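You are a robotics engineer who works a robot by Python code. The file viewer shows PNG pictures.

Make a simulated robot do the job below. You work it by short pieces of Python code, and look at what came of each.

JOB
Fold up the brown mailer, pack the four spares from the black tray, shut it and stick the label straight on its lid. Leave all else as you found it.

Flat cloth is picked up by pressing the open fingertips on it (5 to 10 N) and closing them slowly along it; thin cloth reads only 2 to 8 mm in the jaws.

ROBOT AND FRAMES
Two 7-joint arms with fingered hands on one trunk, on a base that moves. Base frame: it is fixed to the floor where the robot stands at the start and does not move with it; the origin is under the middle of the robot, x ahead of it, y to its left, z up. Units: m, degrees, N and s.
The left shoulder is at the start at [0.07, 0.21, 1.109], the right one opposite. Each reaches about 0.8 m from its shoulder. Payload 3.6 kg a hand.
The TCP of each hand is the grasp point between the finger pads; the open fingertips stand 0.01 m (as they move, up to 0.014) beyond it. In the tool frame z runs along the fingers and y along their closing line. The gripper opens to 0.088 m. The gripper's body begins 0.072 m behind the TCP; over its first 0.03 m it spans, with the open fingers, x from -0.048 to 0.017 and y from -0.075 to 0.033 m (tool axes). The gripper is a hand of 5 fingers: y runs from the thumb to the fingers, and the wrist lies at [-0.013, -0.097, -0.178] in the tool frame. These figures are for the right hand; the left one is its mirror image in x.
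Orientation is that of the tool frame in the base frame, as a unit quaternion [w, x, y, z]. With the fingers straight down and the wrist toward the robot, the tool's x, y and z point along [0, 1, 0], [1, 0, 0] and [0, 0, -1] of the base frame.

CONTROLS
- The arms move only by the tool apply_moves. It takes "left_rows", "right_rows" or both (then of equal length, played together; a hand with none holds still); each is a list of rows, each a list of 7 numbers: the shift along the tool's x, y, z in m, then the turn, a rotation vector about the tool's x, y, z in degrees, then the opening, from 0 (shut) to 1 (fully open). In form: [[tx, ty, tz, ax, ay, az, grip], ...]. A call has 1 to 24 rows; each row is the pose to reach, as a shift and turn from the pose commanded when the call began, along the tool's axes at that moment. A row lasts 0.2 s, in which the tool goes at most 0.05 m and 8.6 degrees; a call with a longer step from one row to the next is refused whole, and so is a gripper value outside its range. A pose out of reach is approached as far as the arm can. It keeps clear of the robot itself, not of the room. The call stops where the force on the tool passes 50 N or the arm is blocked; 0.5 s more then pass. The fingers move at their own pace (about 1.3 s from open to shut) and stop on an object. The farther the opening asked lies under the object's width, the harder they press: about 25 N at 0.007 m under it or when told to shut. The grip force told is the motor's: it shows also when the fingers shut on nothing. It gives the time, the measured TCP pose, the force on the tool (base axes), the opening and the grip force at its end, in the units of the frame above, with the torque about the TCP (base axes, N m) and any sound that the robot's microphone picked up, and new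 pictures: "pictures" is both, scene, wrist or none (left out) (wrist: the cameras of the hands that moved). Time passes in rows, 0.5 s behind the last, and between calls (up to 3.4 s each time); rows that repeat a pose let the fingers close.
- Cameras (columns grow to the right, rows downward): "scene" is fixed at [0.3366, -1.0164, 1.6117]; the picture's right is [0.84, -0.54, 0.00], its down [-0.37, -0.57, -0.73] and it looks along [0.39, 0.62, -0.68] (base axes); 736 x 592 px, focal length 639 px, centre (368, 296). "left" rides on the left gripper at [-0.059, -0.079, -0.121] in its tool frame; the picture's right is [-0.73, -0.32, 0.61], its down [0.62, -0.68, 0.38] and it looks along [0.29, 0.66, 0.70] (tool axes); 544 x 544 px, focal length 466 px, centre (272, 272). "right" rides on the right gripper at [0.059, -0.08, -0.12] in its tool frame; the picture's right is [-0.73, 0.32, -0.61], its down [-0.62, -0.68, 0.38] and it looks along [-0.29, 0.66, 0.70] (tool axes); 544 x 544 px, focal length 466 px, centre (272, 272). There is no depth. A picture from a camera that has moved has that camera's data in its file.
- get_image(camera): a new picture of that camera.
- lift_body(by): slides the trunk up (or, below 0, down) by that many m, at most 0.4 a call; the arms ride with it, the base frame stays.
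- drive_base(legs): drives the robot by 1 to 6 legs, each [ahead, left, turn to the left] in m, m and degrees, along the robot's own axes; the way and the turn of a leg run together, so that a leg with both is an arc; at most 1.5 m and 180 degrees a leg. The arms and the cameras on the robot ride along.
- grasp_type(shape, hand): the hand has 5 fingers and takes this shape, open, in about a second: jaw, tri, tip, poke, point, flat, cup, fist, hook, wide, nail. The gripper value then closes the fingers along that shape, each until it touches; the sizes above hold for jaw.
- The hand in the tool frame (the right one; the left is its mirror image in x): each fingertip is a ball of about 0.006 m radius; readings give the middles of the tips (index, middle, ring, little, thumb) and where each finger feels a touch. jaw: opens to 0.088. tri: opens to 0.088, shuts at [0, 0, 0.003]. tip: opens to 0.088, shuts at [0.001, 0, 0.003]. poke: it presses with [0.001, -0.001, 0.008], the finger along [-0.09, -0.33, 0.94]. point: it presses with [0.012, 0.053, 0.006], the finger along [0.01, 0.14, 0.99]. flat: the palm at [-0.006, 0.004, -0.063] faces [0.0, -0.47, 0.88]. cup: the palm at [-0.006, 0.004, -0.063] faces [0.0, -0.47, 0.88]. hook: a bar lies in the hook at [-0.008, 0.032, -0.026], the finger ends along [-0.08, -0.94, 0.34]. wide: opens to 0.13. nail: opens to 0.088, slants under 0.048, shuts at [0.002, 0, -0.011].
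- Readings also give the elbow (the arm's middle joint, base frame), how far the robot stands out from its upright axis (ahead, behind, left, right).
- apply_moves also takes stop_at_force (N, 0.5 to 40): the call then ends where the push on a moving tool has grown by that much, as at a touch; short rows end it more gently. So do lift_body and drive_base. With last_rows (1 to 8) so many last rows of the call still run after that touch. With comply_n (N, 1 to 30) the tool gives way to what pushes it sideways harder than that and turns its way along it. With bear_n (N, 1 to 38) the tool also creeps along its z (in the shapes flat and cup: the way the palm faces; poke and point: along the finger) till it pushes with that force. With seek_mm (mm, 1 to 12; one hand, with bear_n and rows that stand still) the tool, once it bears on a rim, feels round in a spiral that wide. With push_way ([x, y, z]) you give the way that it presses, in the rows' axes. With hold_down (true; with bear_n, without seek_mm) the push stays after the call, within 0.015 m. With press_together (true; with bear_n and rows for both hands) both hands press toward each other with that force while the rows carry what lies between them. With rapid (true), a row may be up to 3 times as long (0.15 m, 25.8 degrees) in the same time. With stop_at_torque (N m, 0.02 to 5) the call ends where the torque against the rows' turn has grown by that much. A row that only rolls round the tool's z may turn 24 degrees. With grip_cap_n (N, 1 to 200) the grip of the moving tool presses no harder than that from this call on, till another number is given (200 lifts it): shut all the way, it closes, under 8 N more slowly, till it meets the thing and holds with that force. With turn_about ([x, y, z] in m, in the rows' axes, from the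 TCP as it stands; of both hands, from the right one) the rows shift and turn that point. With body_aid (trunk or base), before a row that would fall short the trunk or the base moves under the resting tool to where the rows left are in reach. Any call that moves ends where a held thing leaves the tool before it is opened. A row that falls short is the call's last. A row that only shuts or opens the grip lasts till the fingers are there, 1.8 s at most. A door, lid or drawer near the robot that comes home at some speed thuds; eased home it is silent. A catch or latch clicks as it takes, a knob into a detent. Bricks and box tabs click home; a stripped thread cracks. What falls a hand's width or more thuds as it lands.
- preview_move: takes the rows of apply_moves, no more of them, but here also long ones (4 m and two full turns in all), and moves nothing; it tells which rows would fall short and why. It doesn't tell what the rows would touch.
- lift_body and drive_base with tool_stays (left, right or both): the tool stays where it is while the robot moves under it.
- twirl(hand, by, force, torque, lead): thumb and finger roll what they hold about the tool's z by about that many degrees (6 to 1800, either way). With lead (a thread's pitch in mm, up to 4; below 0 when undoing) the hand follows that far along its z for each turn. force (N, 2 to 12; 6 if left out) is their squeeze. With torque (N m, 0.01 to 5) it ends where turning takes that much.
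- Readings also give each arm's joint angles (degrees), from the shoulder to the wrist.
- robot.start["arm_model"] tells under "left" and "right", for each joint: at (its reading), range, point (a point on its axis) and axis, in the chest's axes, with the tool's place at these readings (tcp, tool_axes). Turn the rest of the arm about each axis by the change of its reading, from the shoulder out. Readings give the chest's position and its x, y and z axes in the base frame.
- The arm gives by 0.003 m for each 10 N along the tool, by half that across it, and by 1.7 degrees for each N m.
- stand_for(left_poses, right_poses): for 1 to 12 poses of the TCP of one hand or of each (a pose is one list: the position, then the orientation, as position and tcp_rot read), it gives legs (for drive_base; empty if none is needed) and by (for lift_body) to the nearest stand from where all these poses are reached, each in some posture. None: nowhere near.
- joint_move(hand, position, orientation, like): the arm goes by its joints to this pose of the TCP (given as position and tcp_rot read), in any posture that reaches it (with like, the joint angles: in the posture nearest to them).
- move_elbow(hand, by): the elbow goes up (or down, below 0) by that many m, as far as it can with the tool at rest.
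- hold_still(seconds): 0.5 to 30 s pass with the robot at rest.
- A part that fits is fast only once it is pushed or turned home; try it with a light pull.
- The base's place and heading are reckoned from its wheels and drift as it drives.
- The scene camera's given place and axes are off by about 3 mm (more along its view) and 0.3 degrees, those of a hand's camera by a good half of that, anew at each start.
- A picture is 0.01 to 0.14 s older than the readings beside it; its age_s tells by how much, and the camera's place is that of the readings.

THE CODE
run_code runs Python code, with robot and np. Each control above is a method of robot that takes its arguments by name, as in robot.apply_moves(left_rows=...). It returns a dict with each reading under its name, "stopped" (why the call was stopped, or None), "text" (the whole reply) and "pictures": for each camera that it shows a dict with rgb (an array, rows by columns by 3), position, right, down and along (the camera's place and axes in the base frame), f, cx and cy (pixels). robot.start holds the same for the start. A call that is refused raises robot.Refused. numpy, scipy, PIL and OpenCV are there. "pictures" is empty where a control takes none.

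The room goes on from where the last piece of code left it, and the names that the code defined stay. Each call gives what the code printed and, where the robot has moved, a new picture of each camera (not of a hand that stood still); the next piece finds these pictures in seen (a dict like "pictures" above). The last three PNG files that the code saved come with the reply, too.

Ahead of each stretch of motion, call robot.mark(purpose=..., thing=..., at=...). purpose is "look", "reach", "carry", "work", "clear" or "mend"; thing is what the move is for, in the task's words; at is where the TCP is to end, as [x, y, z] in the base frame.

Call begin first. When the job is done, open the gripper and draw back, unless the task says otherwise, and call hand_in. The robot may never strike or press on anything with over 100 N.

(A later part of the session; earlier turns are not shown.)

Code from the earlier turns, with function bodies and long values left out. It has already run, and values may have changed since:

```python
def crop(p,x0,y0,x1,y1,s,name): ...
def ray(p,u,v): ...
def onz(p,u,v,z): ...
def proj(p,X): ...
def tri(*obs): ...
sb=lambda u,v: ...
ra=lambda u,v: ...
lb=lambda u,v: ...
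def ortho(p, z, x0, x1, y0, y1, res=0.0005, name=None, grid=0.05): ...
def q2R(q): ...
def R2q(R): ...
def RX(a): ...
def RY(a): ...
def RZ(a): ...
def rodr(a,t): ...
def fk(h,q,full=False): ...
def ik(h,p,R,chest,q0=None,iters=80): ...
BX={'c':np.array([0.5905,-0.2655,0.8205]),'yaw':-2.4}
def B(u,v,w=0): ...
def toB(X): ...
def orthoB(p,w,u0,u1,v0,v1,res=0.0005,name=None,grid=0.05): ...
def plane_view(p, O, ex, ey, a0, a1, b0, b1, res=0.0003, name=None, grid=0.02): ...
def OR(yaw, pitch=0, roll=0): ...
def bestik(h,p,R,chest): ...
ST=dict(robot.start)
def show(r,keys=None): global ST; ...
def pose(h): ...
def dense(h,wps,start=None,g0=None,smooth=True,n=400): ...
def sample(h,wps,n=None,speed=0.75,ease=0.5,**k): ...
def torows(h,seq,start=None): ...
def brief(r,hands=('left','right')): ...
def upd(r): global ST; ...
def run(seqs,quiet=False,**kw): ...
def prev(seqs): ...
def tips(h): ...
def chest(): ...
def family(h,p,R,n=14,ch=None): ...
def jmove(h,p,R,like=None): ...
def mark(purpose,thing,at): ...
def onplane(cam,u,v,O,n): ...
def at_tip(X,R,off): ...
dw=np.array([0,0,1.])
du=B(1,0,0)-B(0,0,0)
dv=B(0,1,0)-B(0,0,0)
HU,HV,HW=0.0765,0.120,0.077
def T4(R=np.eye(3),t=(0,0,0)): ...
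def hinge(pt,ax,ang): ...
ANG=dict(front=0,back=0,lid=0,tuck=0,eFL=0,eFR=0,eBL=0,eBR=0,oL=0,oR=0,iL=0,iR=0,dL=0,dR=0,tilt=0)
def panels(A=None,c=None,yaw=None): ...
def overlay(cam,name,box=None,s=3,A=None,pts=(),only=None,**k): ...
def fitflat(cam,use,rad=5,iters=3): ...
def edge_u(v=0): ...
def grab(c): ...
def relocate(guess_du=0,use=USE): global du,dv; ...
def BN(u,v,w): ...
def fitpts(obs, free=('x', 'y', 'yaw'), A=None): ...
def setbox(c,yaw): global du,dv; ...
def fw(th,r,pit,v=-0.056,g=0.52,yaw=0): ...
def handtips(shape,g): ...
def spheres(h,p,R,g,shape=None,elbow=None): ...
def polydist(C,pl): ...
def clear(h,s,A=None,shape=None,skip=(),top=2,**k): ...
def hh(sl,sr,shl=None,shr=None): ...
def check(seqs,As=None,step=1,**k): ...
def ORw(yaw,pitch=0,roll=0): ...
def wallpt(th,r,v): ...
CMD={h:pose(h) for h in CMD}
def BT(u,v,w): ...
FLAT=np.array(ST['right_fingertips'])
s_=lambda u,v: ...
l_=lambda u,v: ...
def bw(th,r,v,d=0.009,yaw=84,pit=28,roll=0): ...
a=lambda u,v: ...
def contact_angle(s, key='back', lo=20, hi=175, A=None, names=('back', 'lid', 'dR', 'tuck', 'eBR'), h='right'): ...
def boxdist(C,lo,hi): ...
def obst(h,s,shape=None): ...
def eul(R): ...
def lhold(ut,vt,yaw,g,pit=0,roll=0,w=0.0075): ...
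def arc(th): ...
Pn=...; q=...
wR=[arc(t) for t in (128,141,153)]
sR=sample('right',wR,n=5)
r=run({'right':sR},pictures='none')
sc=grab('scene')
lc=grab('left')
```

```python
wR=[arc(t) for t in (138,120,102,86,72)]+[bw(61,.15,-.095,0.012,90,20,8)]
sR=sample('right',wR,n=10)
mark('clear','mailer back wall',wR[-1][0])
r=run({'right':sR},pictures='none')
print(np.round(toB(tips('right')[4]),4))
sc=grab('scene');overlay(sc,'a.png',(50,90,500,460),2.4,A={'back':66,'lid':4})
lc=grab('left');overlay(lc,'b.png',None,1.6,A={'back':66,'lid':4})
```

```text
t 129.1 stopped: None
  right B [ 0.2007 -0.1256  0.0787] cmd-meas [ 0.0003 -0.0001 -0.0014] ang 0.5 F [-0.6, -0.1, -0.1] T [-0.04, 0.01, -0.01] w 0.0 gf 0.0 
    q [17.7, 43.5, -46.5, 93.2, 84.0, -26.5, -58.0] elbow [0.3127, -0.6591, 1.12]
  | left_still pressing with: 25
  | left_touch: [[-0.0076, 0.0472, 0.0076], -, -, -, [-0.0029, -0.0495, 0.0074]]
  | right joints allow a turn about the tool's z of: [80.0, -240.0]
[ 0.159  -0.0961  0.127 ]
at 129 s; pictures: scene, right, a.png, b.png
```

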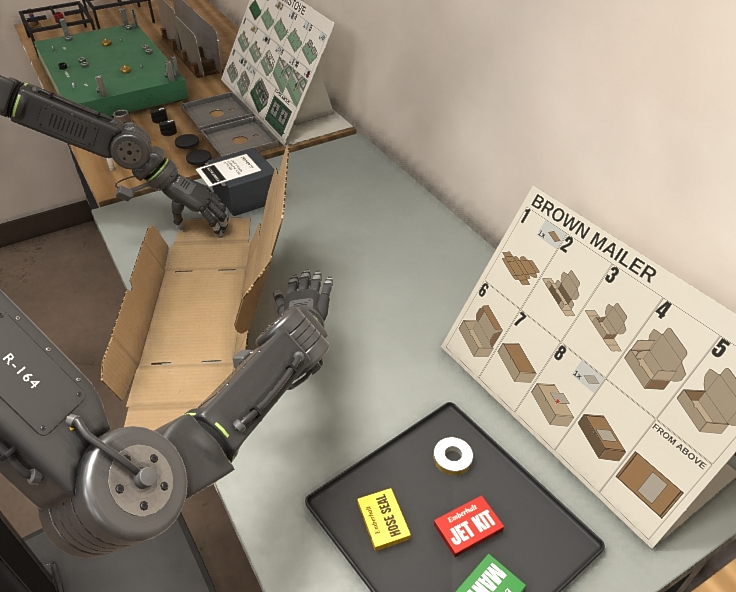

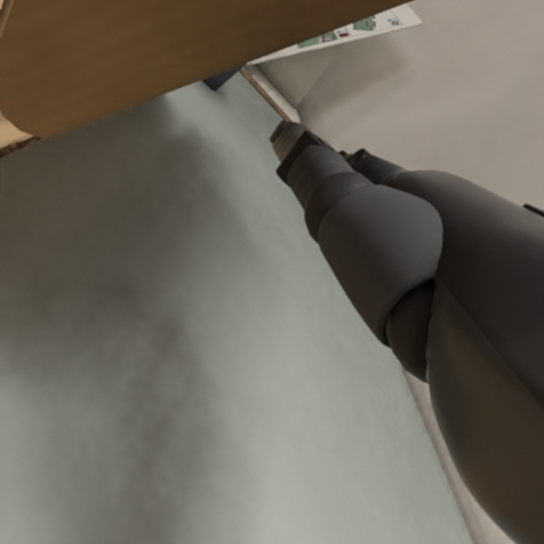

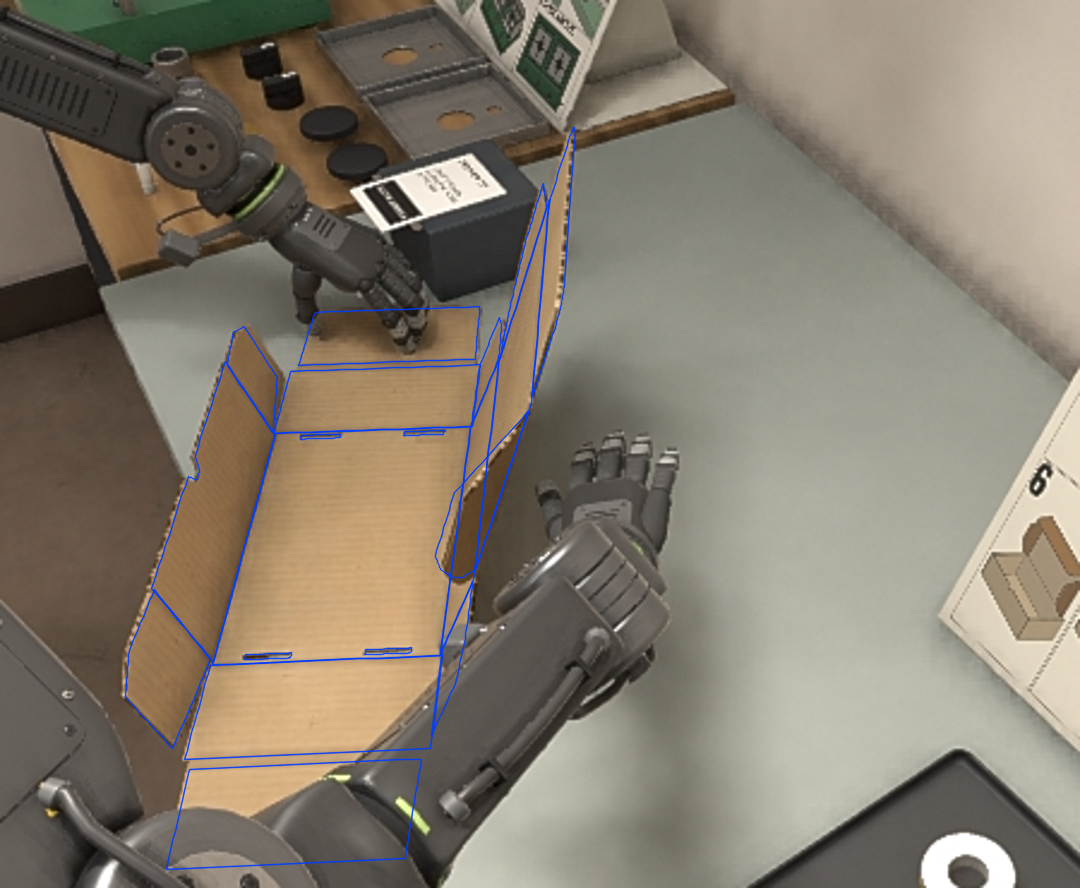

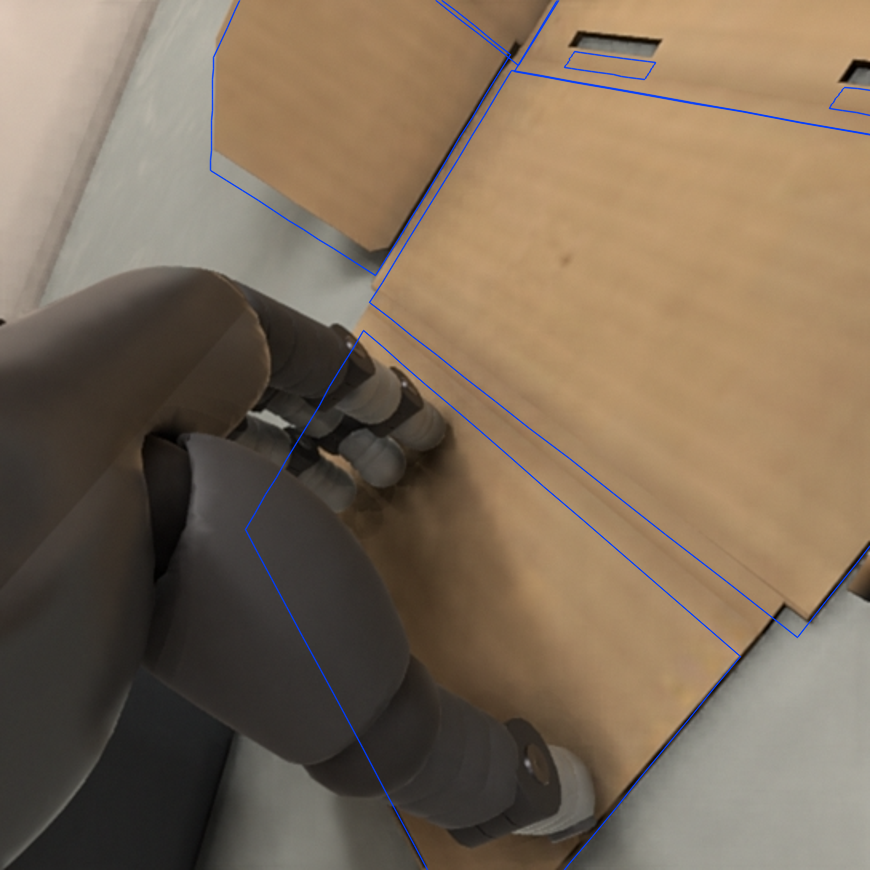

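```python
ANG.update(back=66.5,lid=4)
orthoB(lc,0.0015,-0.1,0.1,0.06,0.29,res=0.00025,name='a.png',grid=0.02)
orthoB(sc,0.0015,-0.1,0.1,-0.2,0.29,res=0.0005,name='b.png',grid=0.02)
print(lc['position'],toB(lc['position']))
```

```text
[0.5001 0.0441 0.9437] [-0.1216  0.1844  0.1232]
at 129 s; pictures: a.png, b.png
```

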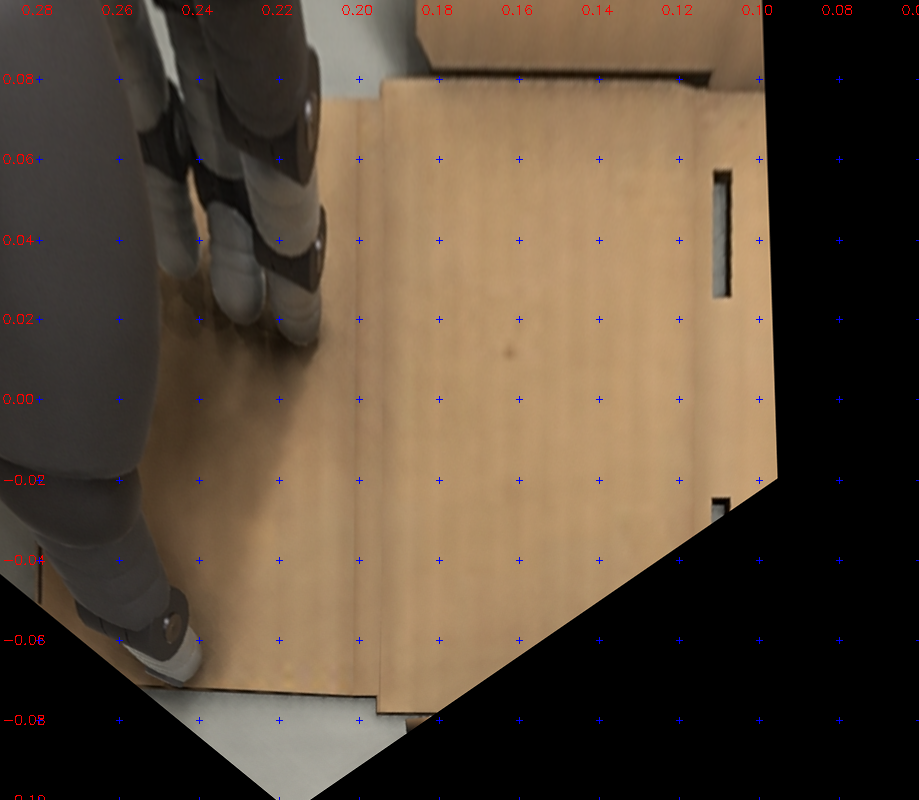

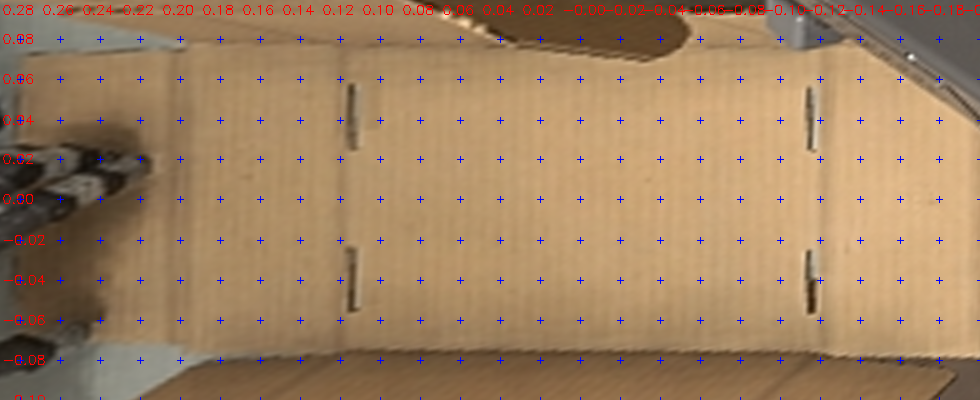

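```python
setbox(BX['c']-dv*0.0015,BX['yaw'])
def mir(h): return np.array([1,1,1]) if h=='right' else np.array([-1,1,1])
def earpose(h,g,phi,r=0.056,hh_=0.03,d=0.0085,yaw=90,pit=14,beta=None,k=None,roll=0):
    # h hand (right -> right side), g=+1 back / -1 front; yaw given as for the right hand
    s=-1 if h=='right' else 1
    beta=np.radians(ANG['back' if g>0 else 'front'] if beta is None else beta);f=np.radians(phi)
    a=np.array([g*np.cos(beta),0,np.sin(beta)]);n=np.array([-g*np.sin(beta),0,np.cos(beta)]);e0=np.array([0,s,0.])
    e=e0*np.cos(f)+n*np.sin(f);m=-e0*np.sin(f)+n*np.cos(f)
    X=np.array([g*HU,s*0.117,0])+hh_*a+r*e-d*m
    if k is None: k=np.interp(phi,[45,90,135],[0,1,2] if g>0 else [2,1,0])
    off=np.array([np.interp(k,[0,1,2],FLAT[:3,i]) for i in range(3)])*mir(h)
    R=OR(-s*yaw,pit,roll)
    return (at_tip(B(*X),R,off),R,1.0)
def earsim(h,key,seq,A0=None):
    q=ST[h+'_joint angles']
    for s in seq:
        C,r,nm=spheres(h,*s);res=None
        for a in np.arange(175,-15,-2.0):
            pl=panels({**(A0 or {}),key:a})[key];d=polydist(C,pl)-r-0.0015
            if d.min()<0: res=(a+1,nm[d.argmin()],round(float(np.linalg.norm(np.cross(C[d.argmin()]-pl[0],(pl[-1]-pl[0])/np.linalg.norm(pl[-1]-pl[0])))),3));break
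        q,e,m=ik(h,s[0],s[1],chest(),q,40)
        print(res,clear(h,s,{**(A0 or {}),**({key:res[0]} if res else {})},skip=(key,),top=2),np.round(q),round(m),round(e,3))
def backear(h,ph): return earpose(h,1,ph,yaw=np.interp(ph,[0,90,150],[104,90,74]),r=np.interp(ph,[0,90,150],[0.056,0.054,0.056]))
def frontear(h,ph): return earpose(h,-1,ph,yaw=np.interp(ph,[0,90,150],[76,90,102]),r=np.interp(ph,[0,90,150],[0.052,0.054,0.056]))
earsim('right','eBR',[backear('right',p) for p in (-15,0,20,40,60,80,100,120,135,150)])
print()
earsim('right','eFR',[frontear('right',p) for p in (-25,-10,0,20,40,60,80,100,120,135,150)],{'eBR':70})
```

```text
(np.float64(-12.0), 'f0', 0.076) [(13, 'table', 'f1'), (28, 'oR', 'th')] [  1.  39. -30.  81.  97. -49. -91.] 32 0.0
(np.float64(0.0), 'f0', 0.057) [(19, 'table', 'f1'), (23, 'oR', 'f0')] [ -2.  41. -30.  85.  97. -48. -90.] 33 0.0
(np.float64(20.0), 'f0', 0.056) [(24, 'oR', 'f0'), (27, 'table', 'f1')] [ -7.  44. -30.  92.  95. -41. -84.] 40 0.0
(np.float64(40.0), 'f0', 0.056) [(30, 'back', 'f1'), (31, 'oR', 'f1')] [ -8.  47. -34.  98.  91. -33. -77.] 46 0.0
(np.float64(62.0), 'f1', 0.042) [(29, 'back', 'f2'), (37, 'oR', 'f1')] [ -5.  52. -46. 103.  86. -21. -65.] 41 0.0
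(np.float64(82.0), 'f1', 0.051) [(31, 'back', 'f2'), (41, 'dR', 'f3')] [  1.  54. -59. 107.  61. -12. -35.] 37 0.0
(np.float64(102.0), 'f1', 0.059) [(31, 'back', 'f3'), (39, 'dR', 'f3')] [ -5.  49. -53. 109.  36. -16. -13.] 35 0.0
(np.float64(122.0), 'f1', 0.068) [(27, 'back', 'f3'), (40, 'base', 'f1')] [ -9.  43. -50. 110.  17. -20.   3.] 34 0.0
(np.float64(136.0), 'f2', 0.056) [(27, 'back', 'f3'), (37, 'base', 'f1')] [ -8.  39. -52. 109.   4. -23.  16.] 35 0.0
(np.float64(150.0), 'f2', 0.057) [(19, 'back', 'f3'), (33, 'base', 'f1')] [ -6.  36. -54. 107.  -5. -25.  26.] 37 0.0

(np.float64(-6.0), 'f3', 0.07) [(15, 'table', 'f1'), (26, 'oR', 'f3')] [-48.  24. -33. 109.  -3.  -7.  -9.] 18 0.0
(np.float64(4.0), 'f3', 0.074) [(19, 'table', 'f1'), (23, 'oR', 'f3')] [-46.  28. -35. 110. -16.  -8.   8.] 20 0.0
(np.float64(10.0), 'f3', 0.077) [(21, 'table', 'f1'), (23, 'oR', 'f2')] [-43.  32. -39. 111. -32. -10.  28.] 23 0.0
(np.float64(24.0), 'f3', 0.08) [(24, 'oR', 'f2'), (26, 'table', 'f1')] [-31.  43. -50. 113. -44. -16.  50.] 31 0.0
(np.float64(40.0), 'f2', 0.054) [(28, 'oR', 'f1'), (29, 'front', 'f1')] [-19.  49. -61. 114. -43. -18.  56.] 30 0.0
(np.float64(60.0), 'f2', 0.06) [(29, 'front', 'f0'), (32, 'oR', 'f1')] [-12.  52. -65. 114. -32. -16.  50.] 30 0.0
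(np.float64(82.0), 'f1', 0.05) [(23, 'eBR', 'f3'), (30, 'front', 'f0')] [ -5.  53. -68. 114. -18. -15.  39.] 30 0.0
(np.float64(102.0), 'f1', 0.059) [(4, 'eBR', 'f3'), (34, 'front', 'f0')] [  3.  52. -72. 112.  -2. -14.  25.] 32 0.0
(np.float64(122.0), 'f1', 0.069) [(1, 'eBR', 'f3'), (30, 'front', 'th')] [ 10.  49. -75. 109.  17. -14.   8.] 35 0.0
(np.float64(136.0), 'f0', 0.056) [(1, 'eBR', 'f3'), (24, 'front', 'th')] [ 12.  46. -74. 106.  33. -15.  -8.] 38 0.0
(np.float64(150.0), 'f0', 0.057) [(7, 'eBR', 'f3'), (15, 'front', 'th')] [ 11.  43. -71. 104.  45. -18. -23.] 40 0.0
at 129 s; pictures: none, as the robot has not moved
```

```python
def frontear(h,ph): return earpose(h,-1,ph,yaw=np.interp(ph,[0,90,120,150],[76,84,88,94]),r=np.interp(ph,[0,90,130,150],[0.052,0.047,0.048,0.055]),k=np.interp(ph,[55,100,135],[2,1,0]))
earsim('right','eFR',[frontear('right',p) for p in (60,80,100,120,135,150)],{'eBR':70})
H=lhold(-0.036,0.06,-12,0.70,0,2,w=0.011)
tp=handtips('wide',0.7)[0]*[-1,1,1]@H[1].T+H[0];print(np.round([toB(t) for t in tp],3))
for A in ({},{'back':90,'lid':0,'front':90},{'back':90,'lid':10,'front':90,'eFR':150,'eBR':150}): print(clear('left',H,A,skip=('base',),top=4))
p0,R0=pose('left')
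wL=[(p0+[0,0,0.012]-dv*0.006,CMD['left'][1],0.64),(B(-0.008,0.17,0.034),OR(-14,0,4),0.68),(H[0]+[0,0,0.022]+dv*0.035,H[1],0.70),H]
sL=sample('left',wL,n=8)
e0=backear('right',-15)
wR=[(CMD['right'][0]-dv*0.05-dw*0.02,OR(95,18,3),1.0),(e0[0]+du*0.04-dv*0.012+dw*0.02,e0[1],1.0),e0]
sR=sample('right',wR,n=8)
check({'left':sL,'right':sR});print([obst('left',s) for s in sL]);prev({'left':sL,'right':sR})
```

```text
(np.float64(62.0), 'f1', 0.032) [(21, 'front', 'f0'), (31, 'oR', 'f1')] [-33.  39. -40. 114.   4. -15.  -0.] 30 0.0
(np.float64(86.0), 'f1', 0.04) [(19, 'front', 'f0'), (31, 'eBR', 'f3')] [-22.  44. -50. 114.  -7. -16.  18.] 30 0.0
(np.float64(100.0), 'f1', 0.048) [(17, 'eBR', 'f3'), (23, 'front', 'f0')] [-12.  47. -59. 113.  -9. -17.  26.] 31 0.0
(np.float64(122.0), 'f0', 0.04) [(11, 'eBR', 'f3'), (21, 'front', 'th')] [ -3.  46. -65. 111.  -2. -18.  23.] 33 0.0
(np.float64(136.0), 'f0', 0.05) [(9, 'eBR', 'f3'), (15, 'front', 'th')] [  2.  45. -68. 109.   8. -18.  14.] 35 0.0
(np.float64(150.0), 'f0', 0.056) [(9, 'front', 'th'), (14, 'eBR', 'f3')] [  5.  42. -68. 107.  17. -18.   4.] 37 0.0
[[ 0.064  0.034  0.011]
 [ 0.067  0.047  0.01 ]
 [ 0.07   0.061  0.014]
 [ 0.07   0.074  0.028]
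 [-0.036  0.06   0.011]]
[(4, 'back', 'f2'), (6, 'table', 'f1'), (34, 'front', 'th'), (39, 'eBL', 'f3')]
[(-1, 'back', 'f3'), (6, 'table', 'f1'), (21, 'lid', 'f3'), (32, 'front', 'flange')]
[(-1, 'back', 'f3'), (6, 'table', 'f1'), (21, 'lid', 'f3'), (32, 'front', 'flange')]
0 ('l', [(12, 'iL', 'f0'), (15, 'oL', 'f0')]) ('r', [(27, 'dR', 'th'), (27, 'lid', 'th')]) hh (317, 'f0', 'f0')
1 ('l', [(20, 'iL', 'f1'), (20, 'oL', 'f0')]) ('r', [(33, 'dR', 'th'), (33, 'lid', 'th')]) hh (313, 'f0', 'f0')
2 ('l', [(24, 'oL', 'f0'), (27, 'table', 'f0')]) ('r', [(47, 'dR', 'th'), (48, 'lid', 'th')]) hh (297, 'f0', 'f0')
3 ('l', [(25, 'oL', 'f1'), (26, 'base', 'f0')]) ('r', [(54, 'eBR', 'th'), (60, 'dR', 'f0')]) hh (282, 'f0', 'f1')
4 ('l', [(19, 'eBL', 'f2'), (20, 'back', 'f2')]) ('r', [(46, 'eBR', 'th'), (52, 'table', 'f1')]) hh (267, 'f0', 'f1')
5 ('l', [(13, 'back', 'f2'), (19, 'eBL', 'f3')]) ('r', [(32, 'table', 'f1'), (40, 'eBR', 'th')]) hh (246, 'f0', 'f1')
6 ('l', [(9, 'back', 'f2'), (15, 'base', 'f1')]) ('r', [(20, 'table', 'f1'), (28, 'eBR', 'th')]) hh (216, 'f0', 'f1')
7 ('l', [(3, 'base', 'f1'), (4, 'back', 'f2')]) ('r', [(13, 'table', 'f1'), (14, 'eBR', 'th')]) hh (187, 'f0', 'f1')
[(27, 'label', 'f3'), (45, 'label', 'f3'), (76, 'label', 'palm'), (105, 'label', 'palm'), (136, 'label', 'palm'), (162, 'label', 'palm'), (181, 'label', 'flange'), (192, 'label', 'flange')]
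every row is in reach
left fingertips at the last pose, as now bent (base frame): [[0.579, -0.173, 0.824], [0.587, -0.162, 0.825], [0.598, -0.152, 0.829], [0.606, -0.143, 0.842], [0.518, -0.113, 0.826]]
right fingertips at the last pose, as now bent (base frame): [[0.526, -0.379, 0.841], [0.546, -0.375, 0.838], [0.562, -0.388, 0.84], [0.574, -0.413, 0.845], [0.493, -0.409, 0.851]]
at 129 s; pictures: scene
```

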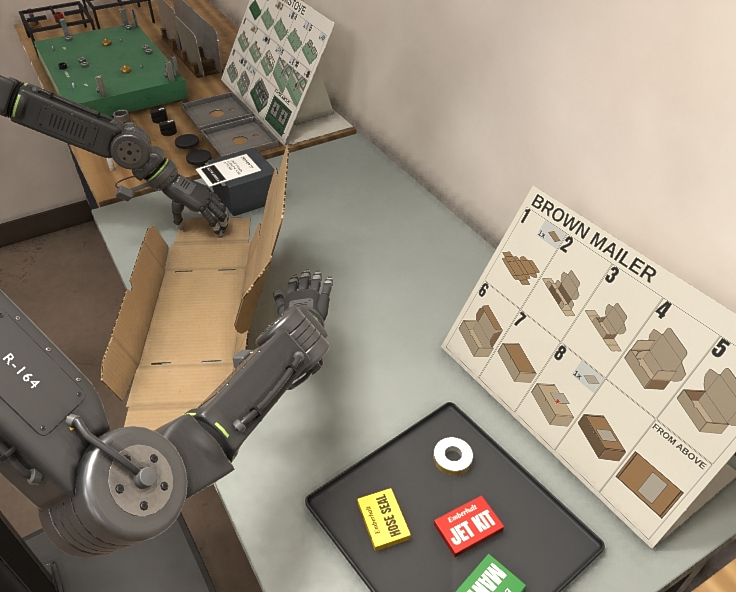

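```python
H=lhold(-0.047,0.05,-12,0.70,0,2,w=0.0115)
wL=[(p0+[0,0,0.012]-dv*0.006,CMD['left'][1],0.64),(B(-0.012,0.17,0.034),OR(-14,0,4),0.68),(H[0]+[0,0,0.022]+dv*0.035,H[1],0.70),H]
sL=sample('left',wL,n=8)
mark('reach','mailer base and back right ear',e0[0])
r=run({'left':sL,'right':sR},pictures='none')
if not r['stopped']:
    mark('work','mailer held down',H[0])
    r=run({'left':[(CMD['left'][0],CMD['left'][1],0.70)]*3},bear_n=22,hold_down=True,pictures='none')
    print([np.round(toB(t),4) for t in tips('left')])
    sc=grab('scene');overlay(sc,'a.png',(50,90,500,460),2.4)
    lc=grab('left');overlay(lc,'b.png',None,1.6);rc=grab('right');overlay(rc,'c.png',None,1.6)
```

```text
t 132.2 stopped: None
  left B [0.004  0.0393 0.0103] cmd-meas [-0.0006  0.0003  0.0021] ang 0.7 F [0.3, 3.3, 5.2] T [-0.12, -0.19, 0.1] w 0.0911 gf 0.1 
    q [7.4, 38.2, -50.8, 104.4, 19.6, -42.6, 12.6] elbow [0.2679, 0.1293, 1.0882]
  right B [ 0.137  -0.2388 -0.0195] cmd-meas [ 0.      0.001  -0.0014] ang 0.2 F [0.4, -0.4, -0.1] T [-0.03, -0.01, 0.01] w 0.0 gf 0.2 
    q [5.5, 45.9, -41.8, 81.9, 107.3, -41.6, -93.7] elbow [0.2625, -0.6682, 1.1139]
  | left_touch: [-, [0.0064, 0.0541, 0.0093], -, -, -]
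  | left joints allow a turn about the tool's z of: [220.0, -90.0]
  | right joints allow a turn about the tool's z of: [30.0, -210.0]
t 133.2 stopped: None
  left B [0.0036 0.0395 0.0102] cmd-meas [ 0.0004 -0.0006 -0.0059] ang 1.8 F [-1.8, 4.1, 19.8] T [-0.34, -0.57, 0.14] w 0.0926 gf 0.1 
    q [7.1, 38.0, -50.6, 103.7, 19.1, -41.0, 12.5] elbow [0.2694, 0.1281, 1.0847]
  | left_mean force: [-1.11, 3.47, 14.77]
  | left_still pressing with: 22
  | left_touch: [-, [0.0068, 0.0533, 0.0074], -, -, [-0.0008, -0.0538, 0.0051]]
  | right_mean force: [0.2, 0.03, 0.0]
  | left joints allow a turn about the tool's z of: [220.0, -90.0]
[array([0.0522, 0.0247, 0.0106]), array([0.0556, 0.0375, 0.01  ]), array([0.0595, 0.0518, 0.0133]), array([0.0591, 0.064 , 0.03  ]), array([-0.0475,  0.0497,  0.0085])]
at 133 s; pictures: scene, right, left, a.png, b.png, c.png
```

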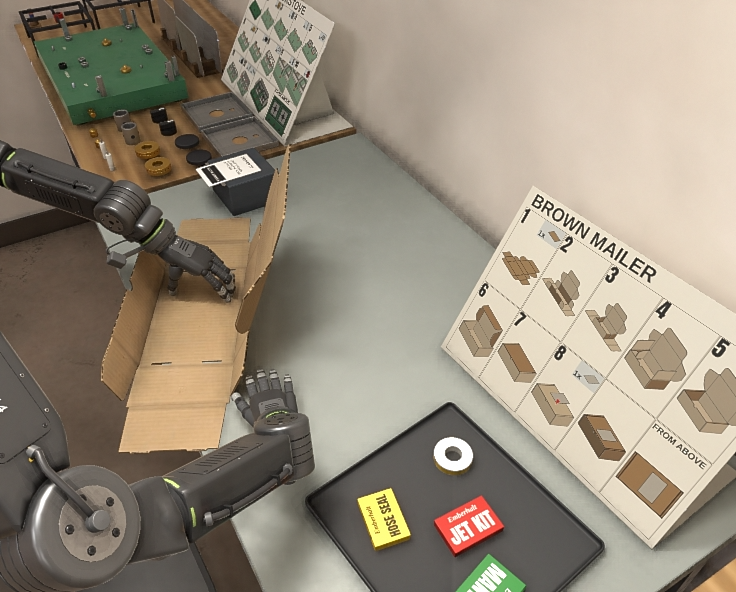

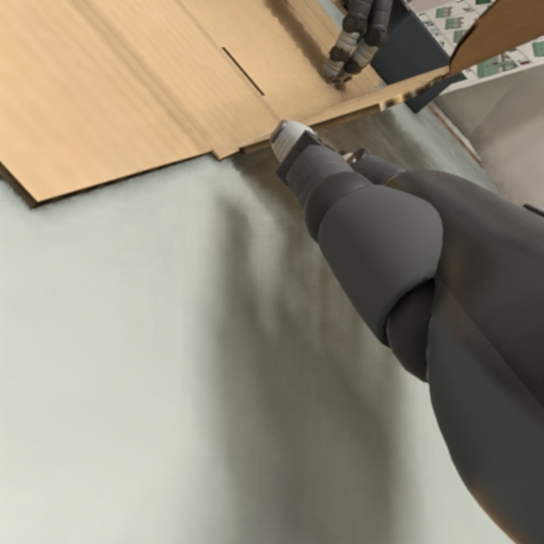

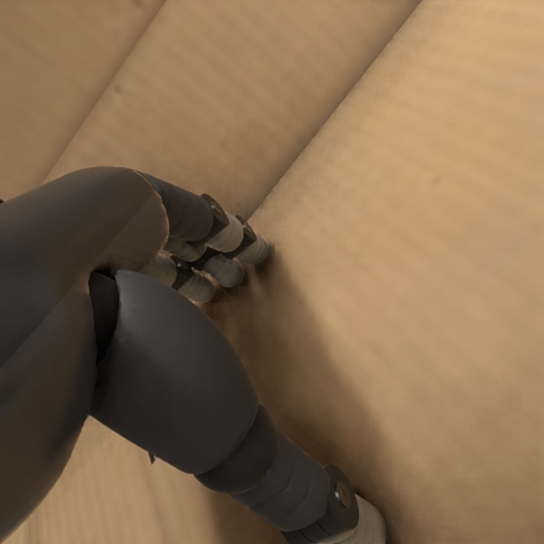

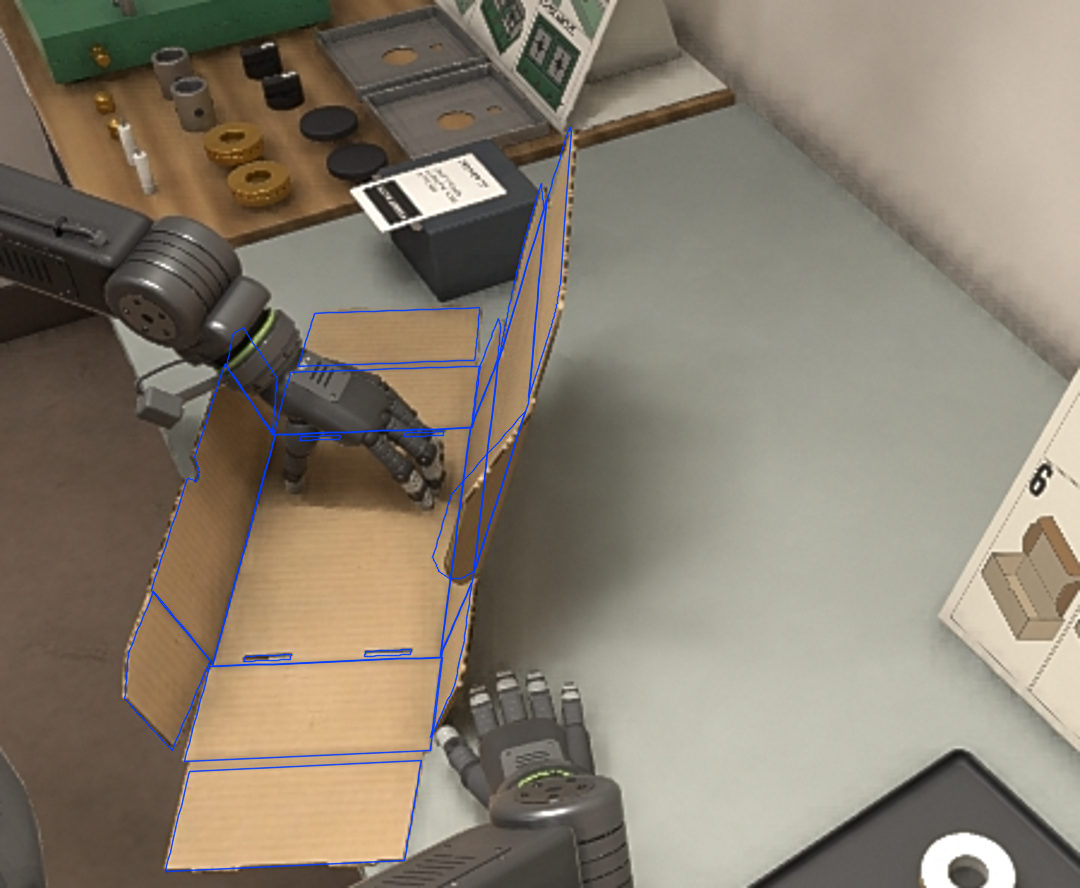

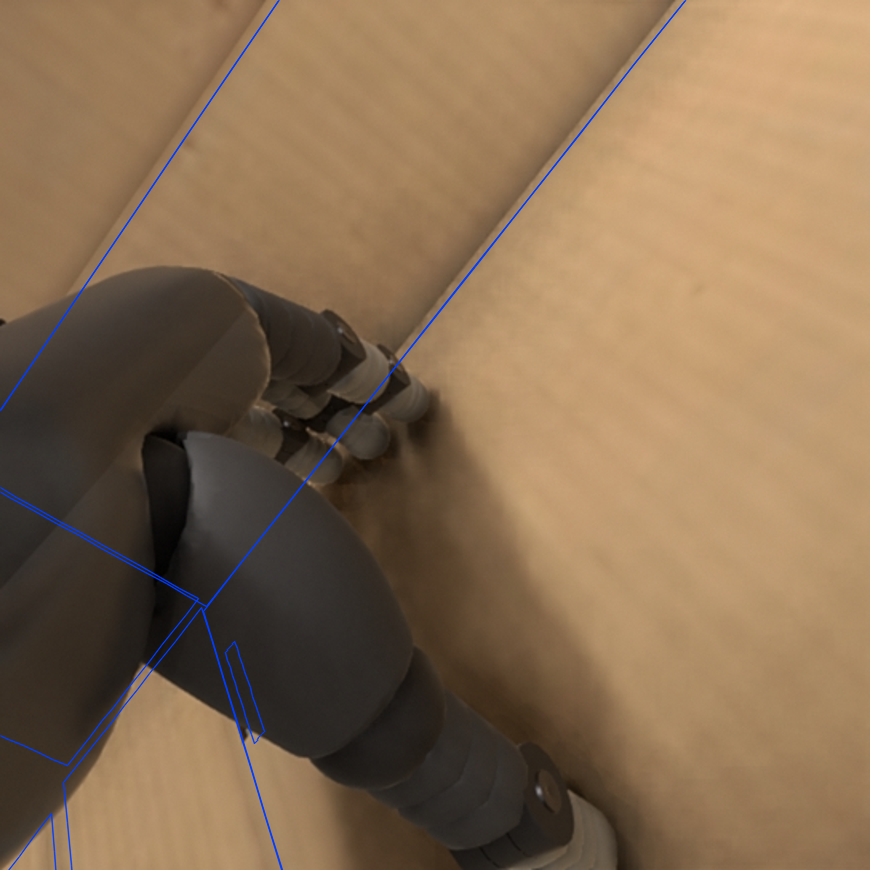

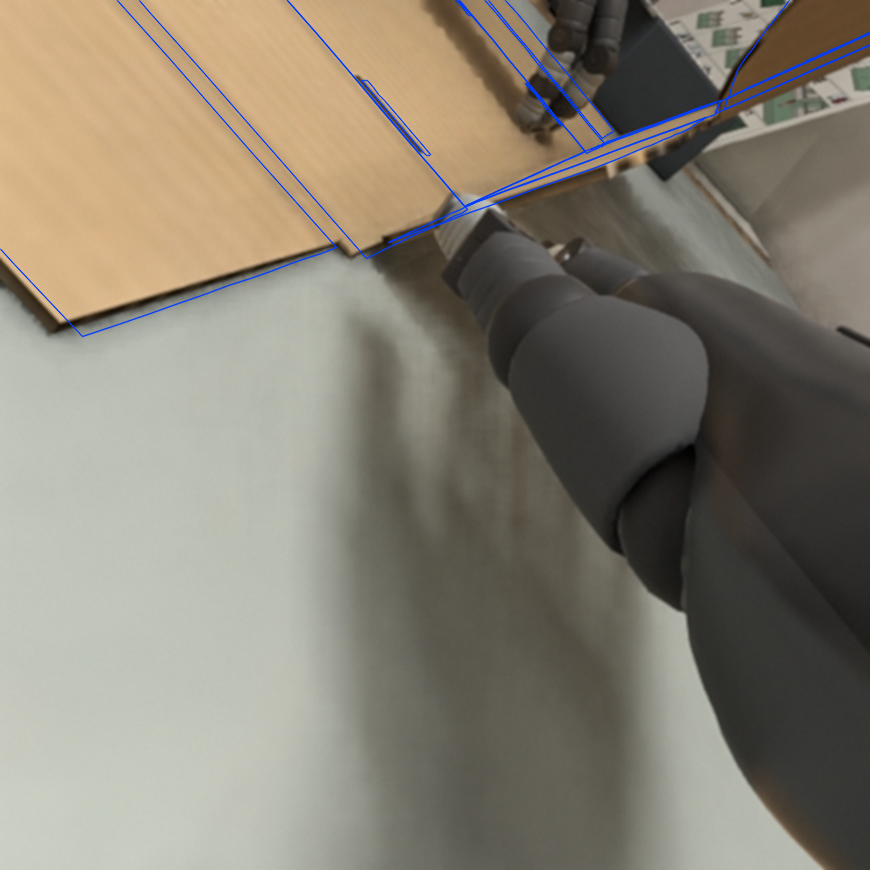

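```python
wR=[backear('right',p) for p in (5,25,45,65,85,105)]
sR=sample('right',wR,n=7,ease=0.3)
mark('work','mailer back right ear',wR[-1][0])
r=run({'right':sR},pictures='none')
print([np.round(toB(t),4) for t in tips('right')])
sc=grab('scene');overlay(sc,'a.png',(80,130,400,460),3,A={'eBR':105})
rc=grab('right');overlay(rc,'c.png',None,1.6,A={'eBR':105})
```

```text
t 136.1 stopped: None
  right B [ 0.0176 -0.1905  0.0117] cmd-meas [ 0.0005  0.0003 -0.0011] ang 0.4 F [0.5, -0.7, 1.4] T [0.05, -0.07, -0.01] w 0.0 gf 0.0 
    q [-16.3, 41.4, -37.6, 110.3, 46.4, -22.6, -32.0] elbow [0.1728, -0.6539, 1.0966]
  | left_still pressing with: 22
  | left_touch: [-, [0.0058, 0.055, 0.0085], -, -, [-0.0019, -0.056, 0.0045]]
  | right_touch: [-, [-0.0123, 0.0958, -0.016], -, -, -]
  | right joints allow a turn about the tool's z of: [50.0, -230.0]
[array([ 0.0123, -0.1181,  0.0474]), array([ 0.0313, -0.1093,  0.0501]), array([ 0.0498, -0.1178,  0.0513]), array([ 0.0665, -0.1398,  0.0558]), array([-0.0143, -0.1532,  0.062 ])]
at 136 s; pictures: scene, right, a.png, c.png
```

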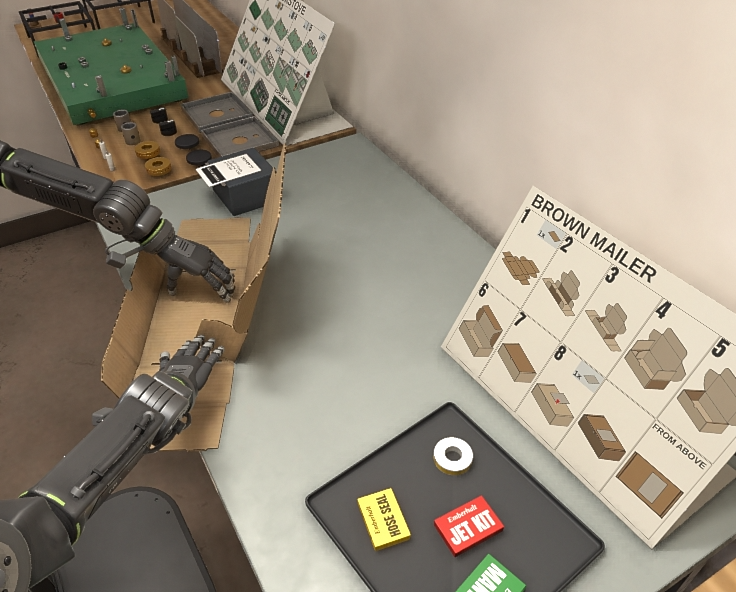

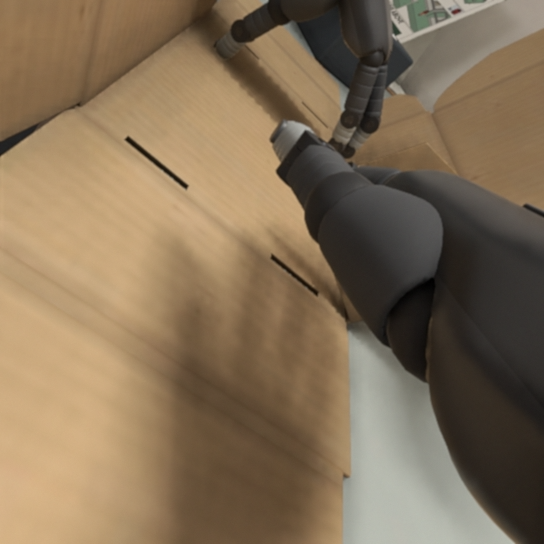

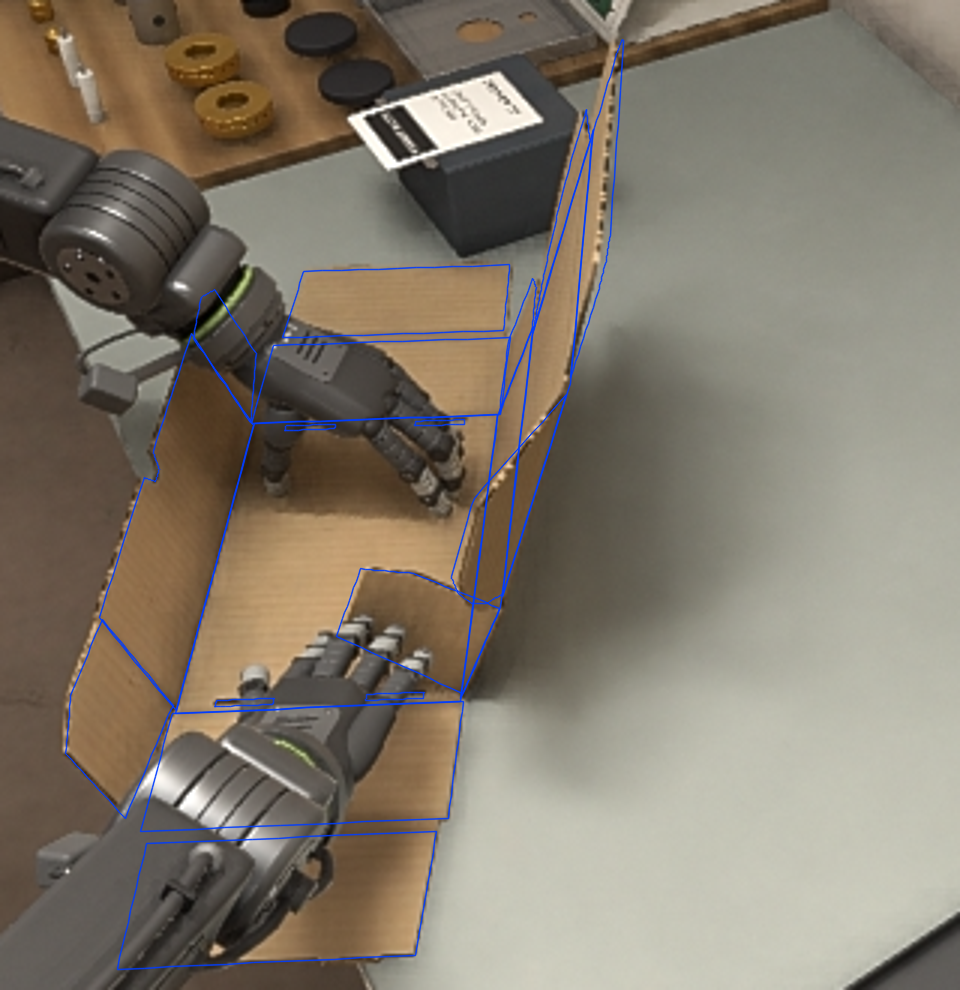

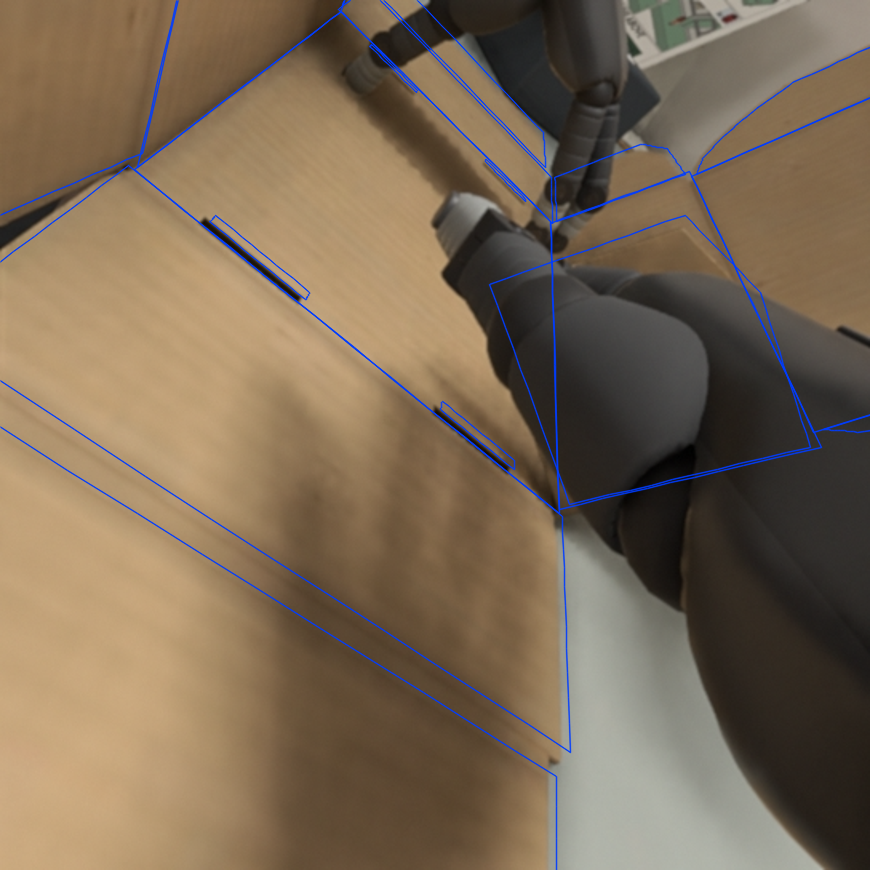

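```python
setbox(BX['c']-dv*0.002,BX['yaw'])
wR=[backear('right',p) for p in (122,138,155)]
sR=sample('right',wR,n=4,ease=0.5)
mark('work','mailer back right ear',wR[-1][0])
r=run({'right':sR},pictures='none')
sc=grab('scene');overlay(sc,'a.png',(80,200,340,460),3,A={'eBR':150})
def tipat(h,X,yaw,pit,k=1,roll=0):
    s=-1 if h=='right' else 1;R=OR(-s*yaw,pit,roll);return (at_tip(B(*X),R,FLAT[k]*mir(h)),R,1.0)
f0=frontear('right',-28)
wR=[backear('right',135),backear('right',105),tipat('right',(0.015,-0.16,0.045),84,14),tipat('right',(-0.04,-0.213,0.035),80,14),tipat('right',(-0.115,-0.215,0.028),77,14),tipat('right',(-0.145,-0.185,0.024),76,14),f0]
sR=sample('right',wR,n=11)
check({'right':sR},[{'eBR':70}]*11);prev({'right':sR})
```

```text
t 137.6 stopped: None
  right B [ 0.0126 -0.1352  0.0022] cmd-meas [ 0.0007  0.0002 -0.0015] ang 0.4 F [-0.4, -0.5, 0.4] T [0.02, -0.04, 0.0] w 0.0 gf 0.1 
    q [-22.0, 20.5, -28.5, 107.5, 24.9, -28.9, -23.8] elbow [0.1324, -0.5592, 1.0584]
  | left_still pressing with: 22
  | left_touch: [-, [0.006, 0.0551, 0.009], -, -, [-0.0014, -0.0556, 0.0046]]
  | right_touch: [-, -, [-0.0313, 0.0893, -0.0198], -, -]
  | right joints allow a turn about the tool's z of: [30.0, -250.0]
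0 ('r', [(-8, 'eBR', 'f3'), (27, 'back', 'f3')]) hh (83, 'f0', 'f1')
1 ('r', [(-8, 'eBR', 'f2'), (26, 'back', 'f3')]) hh (103, 'f0', 'f1')
2 ('r', [(-4, 'eBR', 'f2'), (38, 'back', 'f3')]) hh (132, 'f0', 'f1')
3 ('r', [(9, 'eBR', 'f1'), (38, 'oR', 'f1')]) hh (170, 'f0', 'f1')
4 ('r', [(33, 'oR', 'f1'), (35, 'iR', 'f2')]) hh (192, 'cam', 'f0')
5 ('r', [(27, 'iR', 'f1'), (30, 'oR', 'f1')]) hh (208, 'cam', 'f1')
6 ('r', [(25, 'iR', 'f2'), (27, 'table', 'f1')]) hh (211, 'cam', 'f1')
7 ('r', [(23, 'table', 'f1'), (24, 'eFR', 'f1')]) hh (207, 'cam', 'f1')
8 ('r', [(20, 'table', 'f1'), (24, 'eFR', 'f2')]) hh (191, 'cam', 'f1')
9 ('r', [(17, 'table', 'f1'), (18, 'eFR', 'f3')]) hh (175, 'cam', 'f1')
10 ('r', [(1, 'eFR', 'f3'), (15, 'table', 'f1')]) hh (157, 'cam', 'f1')
every row is in reach
right fingertips at the last pose, as now bent (base frame): [[0.306, -0.239, 0.838], [0.326, -0.243, 0.84], [0.335, -0.262, 0.842], [0.334, -0.29, 0.847], [0.263, -0.248, 0.853]]
at 138 s; pictures: scene, right, a.png
```

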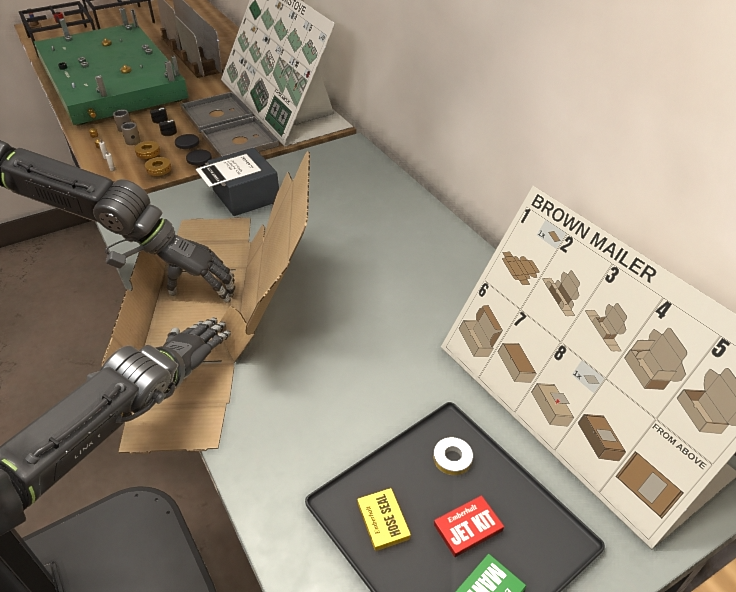

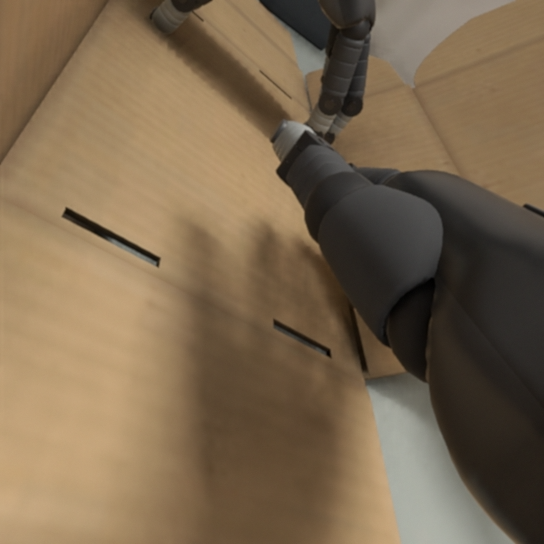

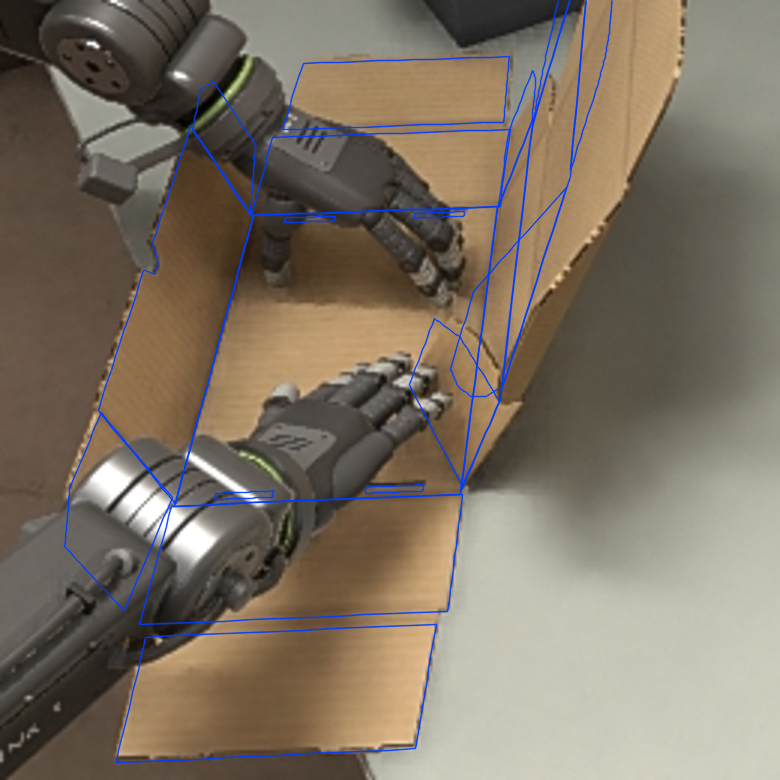

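```python
mark('reach','mailer front right ear',f0[0])
r=run({'right':sR},pictures='none')
print([np.round(toB(t),4) for t in tips('right')])
sc=grab('scene');overlay(sc,'a.png',(50,130,370,460),3,A={'eBR':68})
rc=grab('right');overlay(rc,'c.png',None,1.6,A={'eBR':68})
```

```text
t 140.4 stopped: None
  right B [-0.1605 -0.2251 -0.0189] cmd-meas [ 0.0006 -0.0006 -0.0004] ang 0.2 F [0.1, -0.1, 0.2] T [-0.02, -0.02, 0.0] w 0.0 gf 0.0 
    q [-50.5, 21.0, -29.3, 109.2, 24.5, -7.3, -40.2] elbow [0.0108, -0.5603, 1.1343]
  | left_still pressing with: 22
  | left_touch: [-, [0.0058, 0.0545, 0.009], -, -, [-0.0018, -0.0548, 0.0054]]
  | right joints allow a turn about the tool's z of: [20.0, -210.0]
[array([-0.1518, -0.1537,  0.0173]), array([-0.1319, -0.1475,  0.0184]), array([-0.116 , -0.1597,  0.0204]), array([-0.1036, -0.1834,  0.025 ]), array([-0.1856, -0.1826,  0.0312])]
at 140 s; pictures: scene, right, a.png, c.png
```

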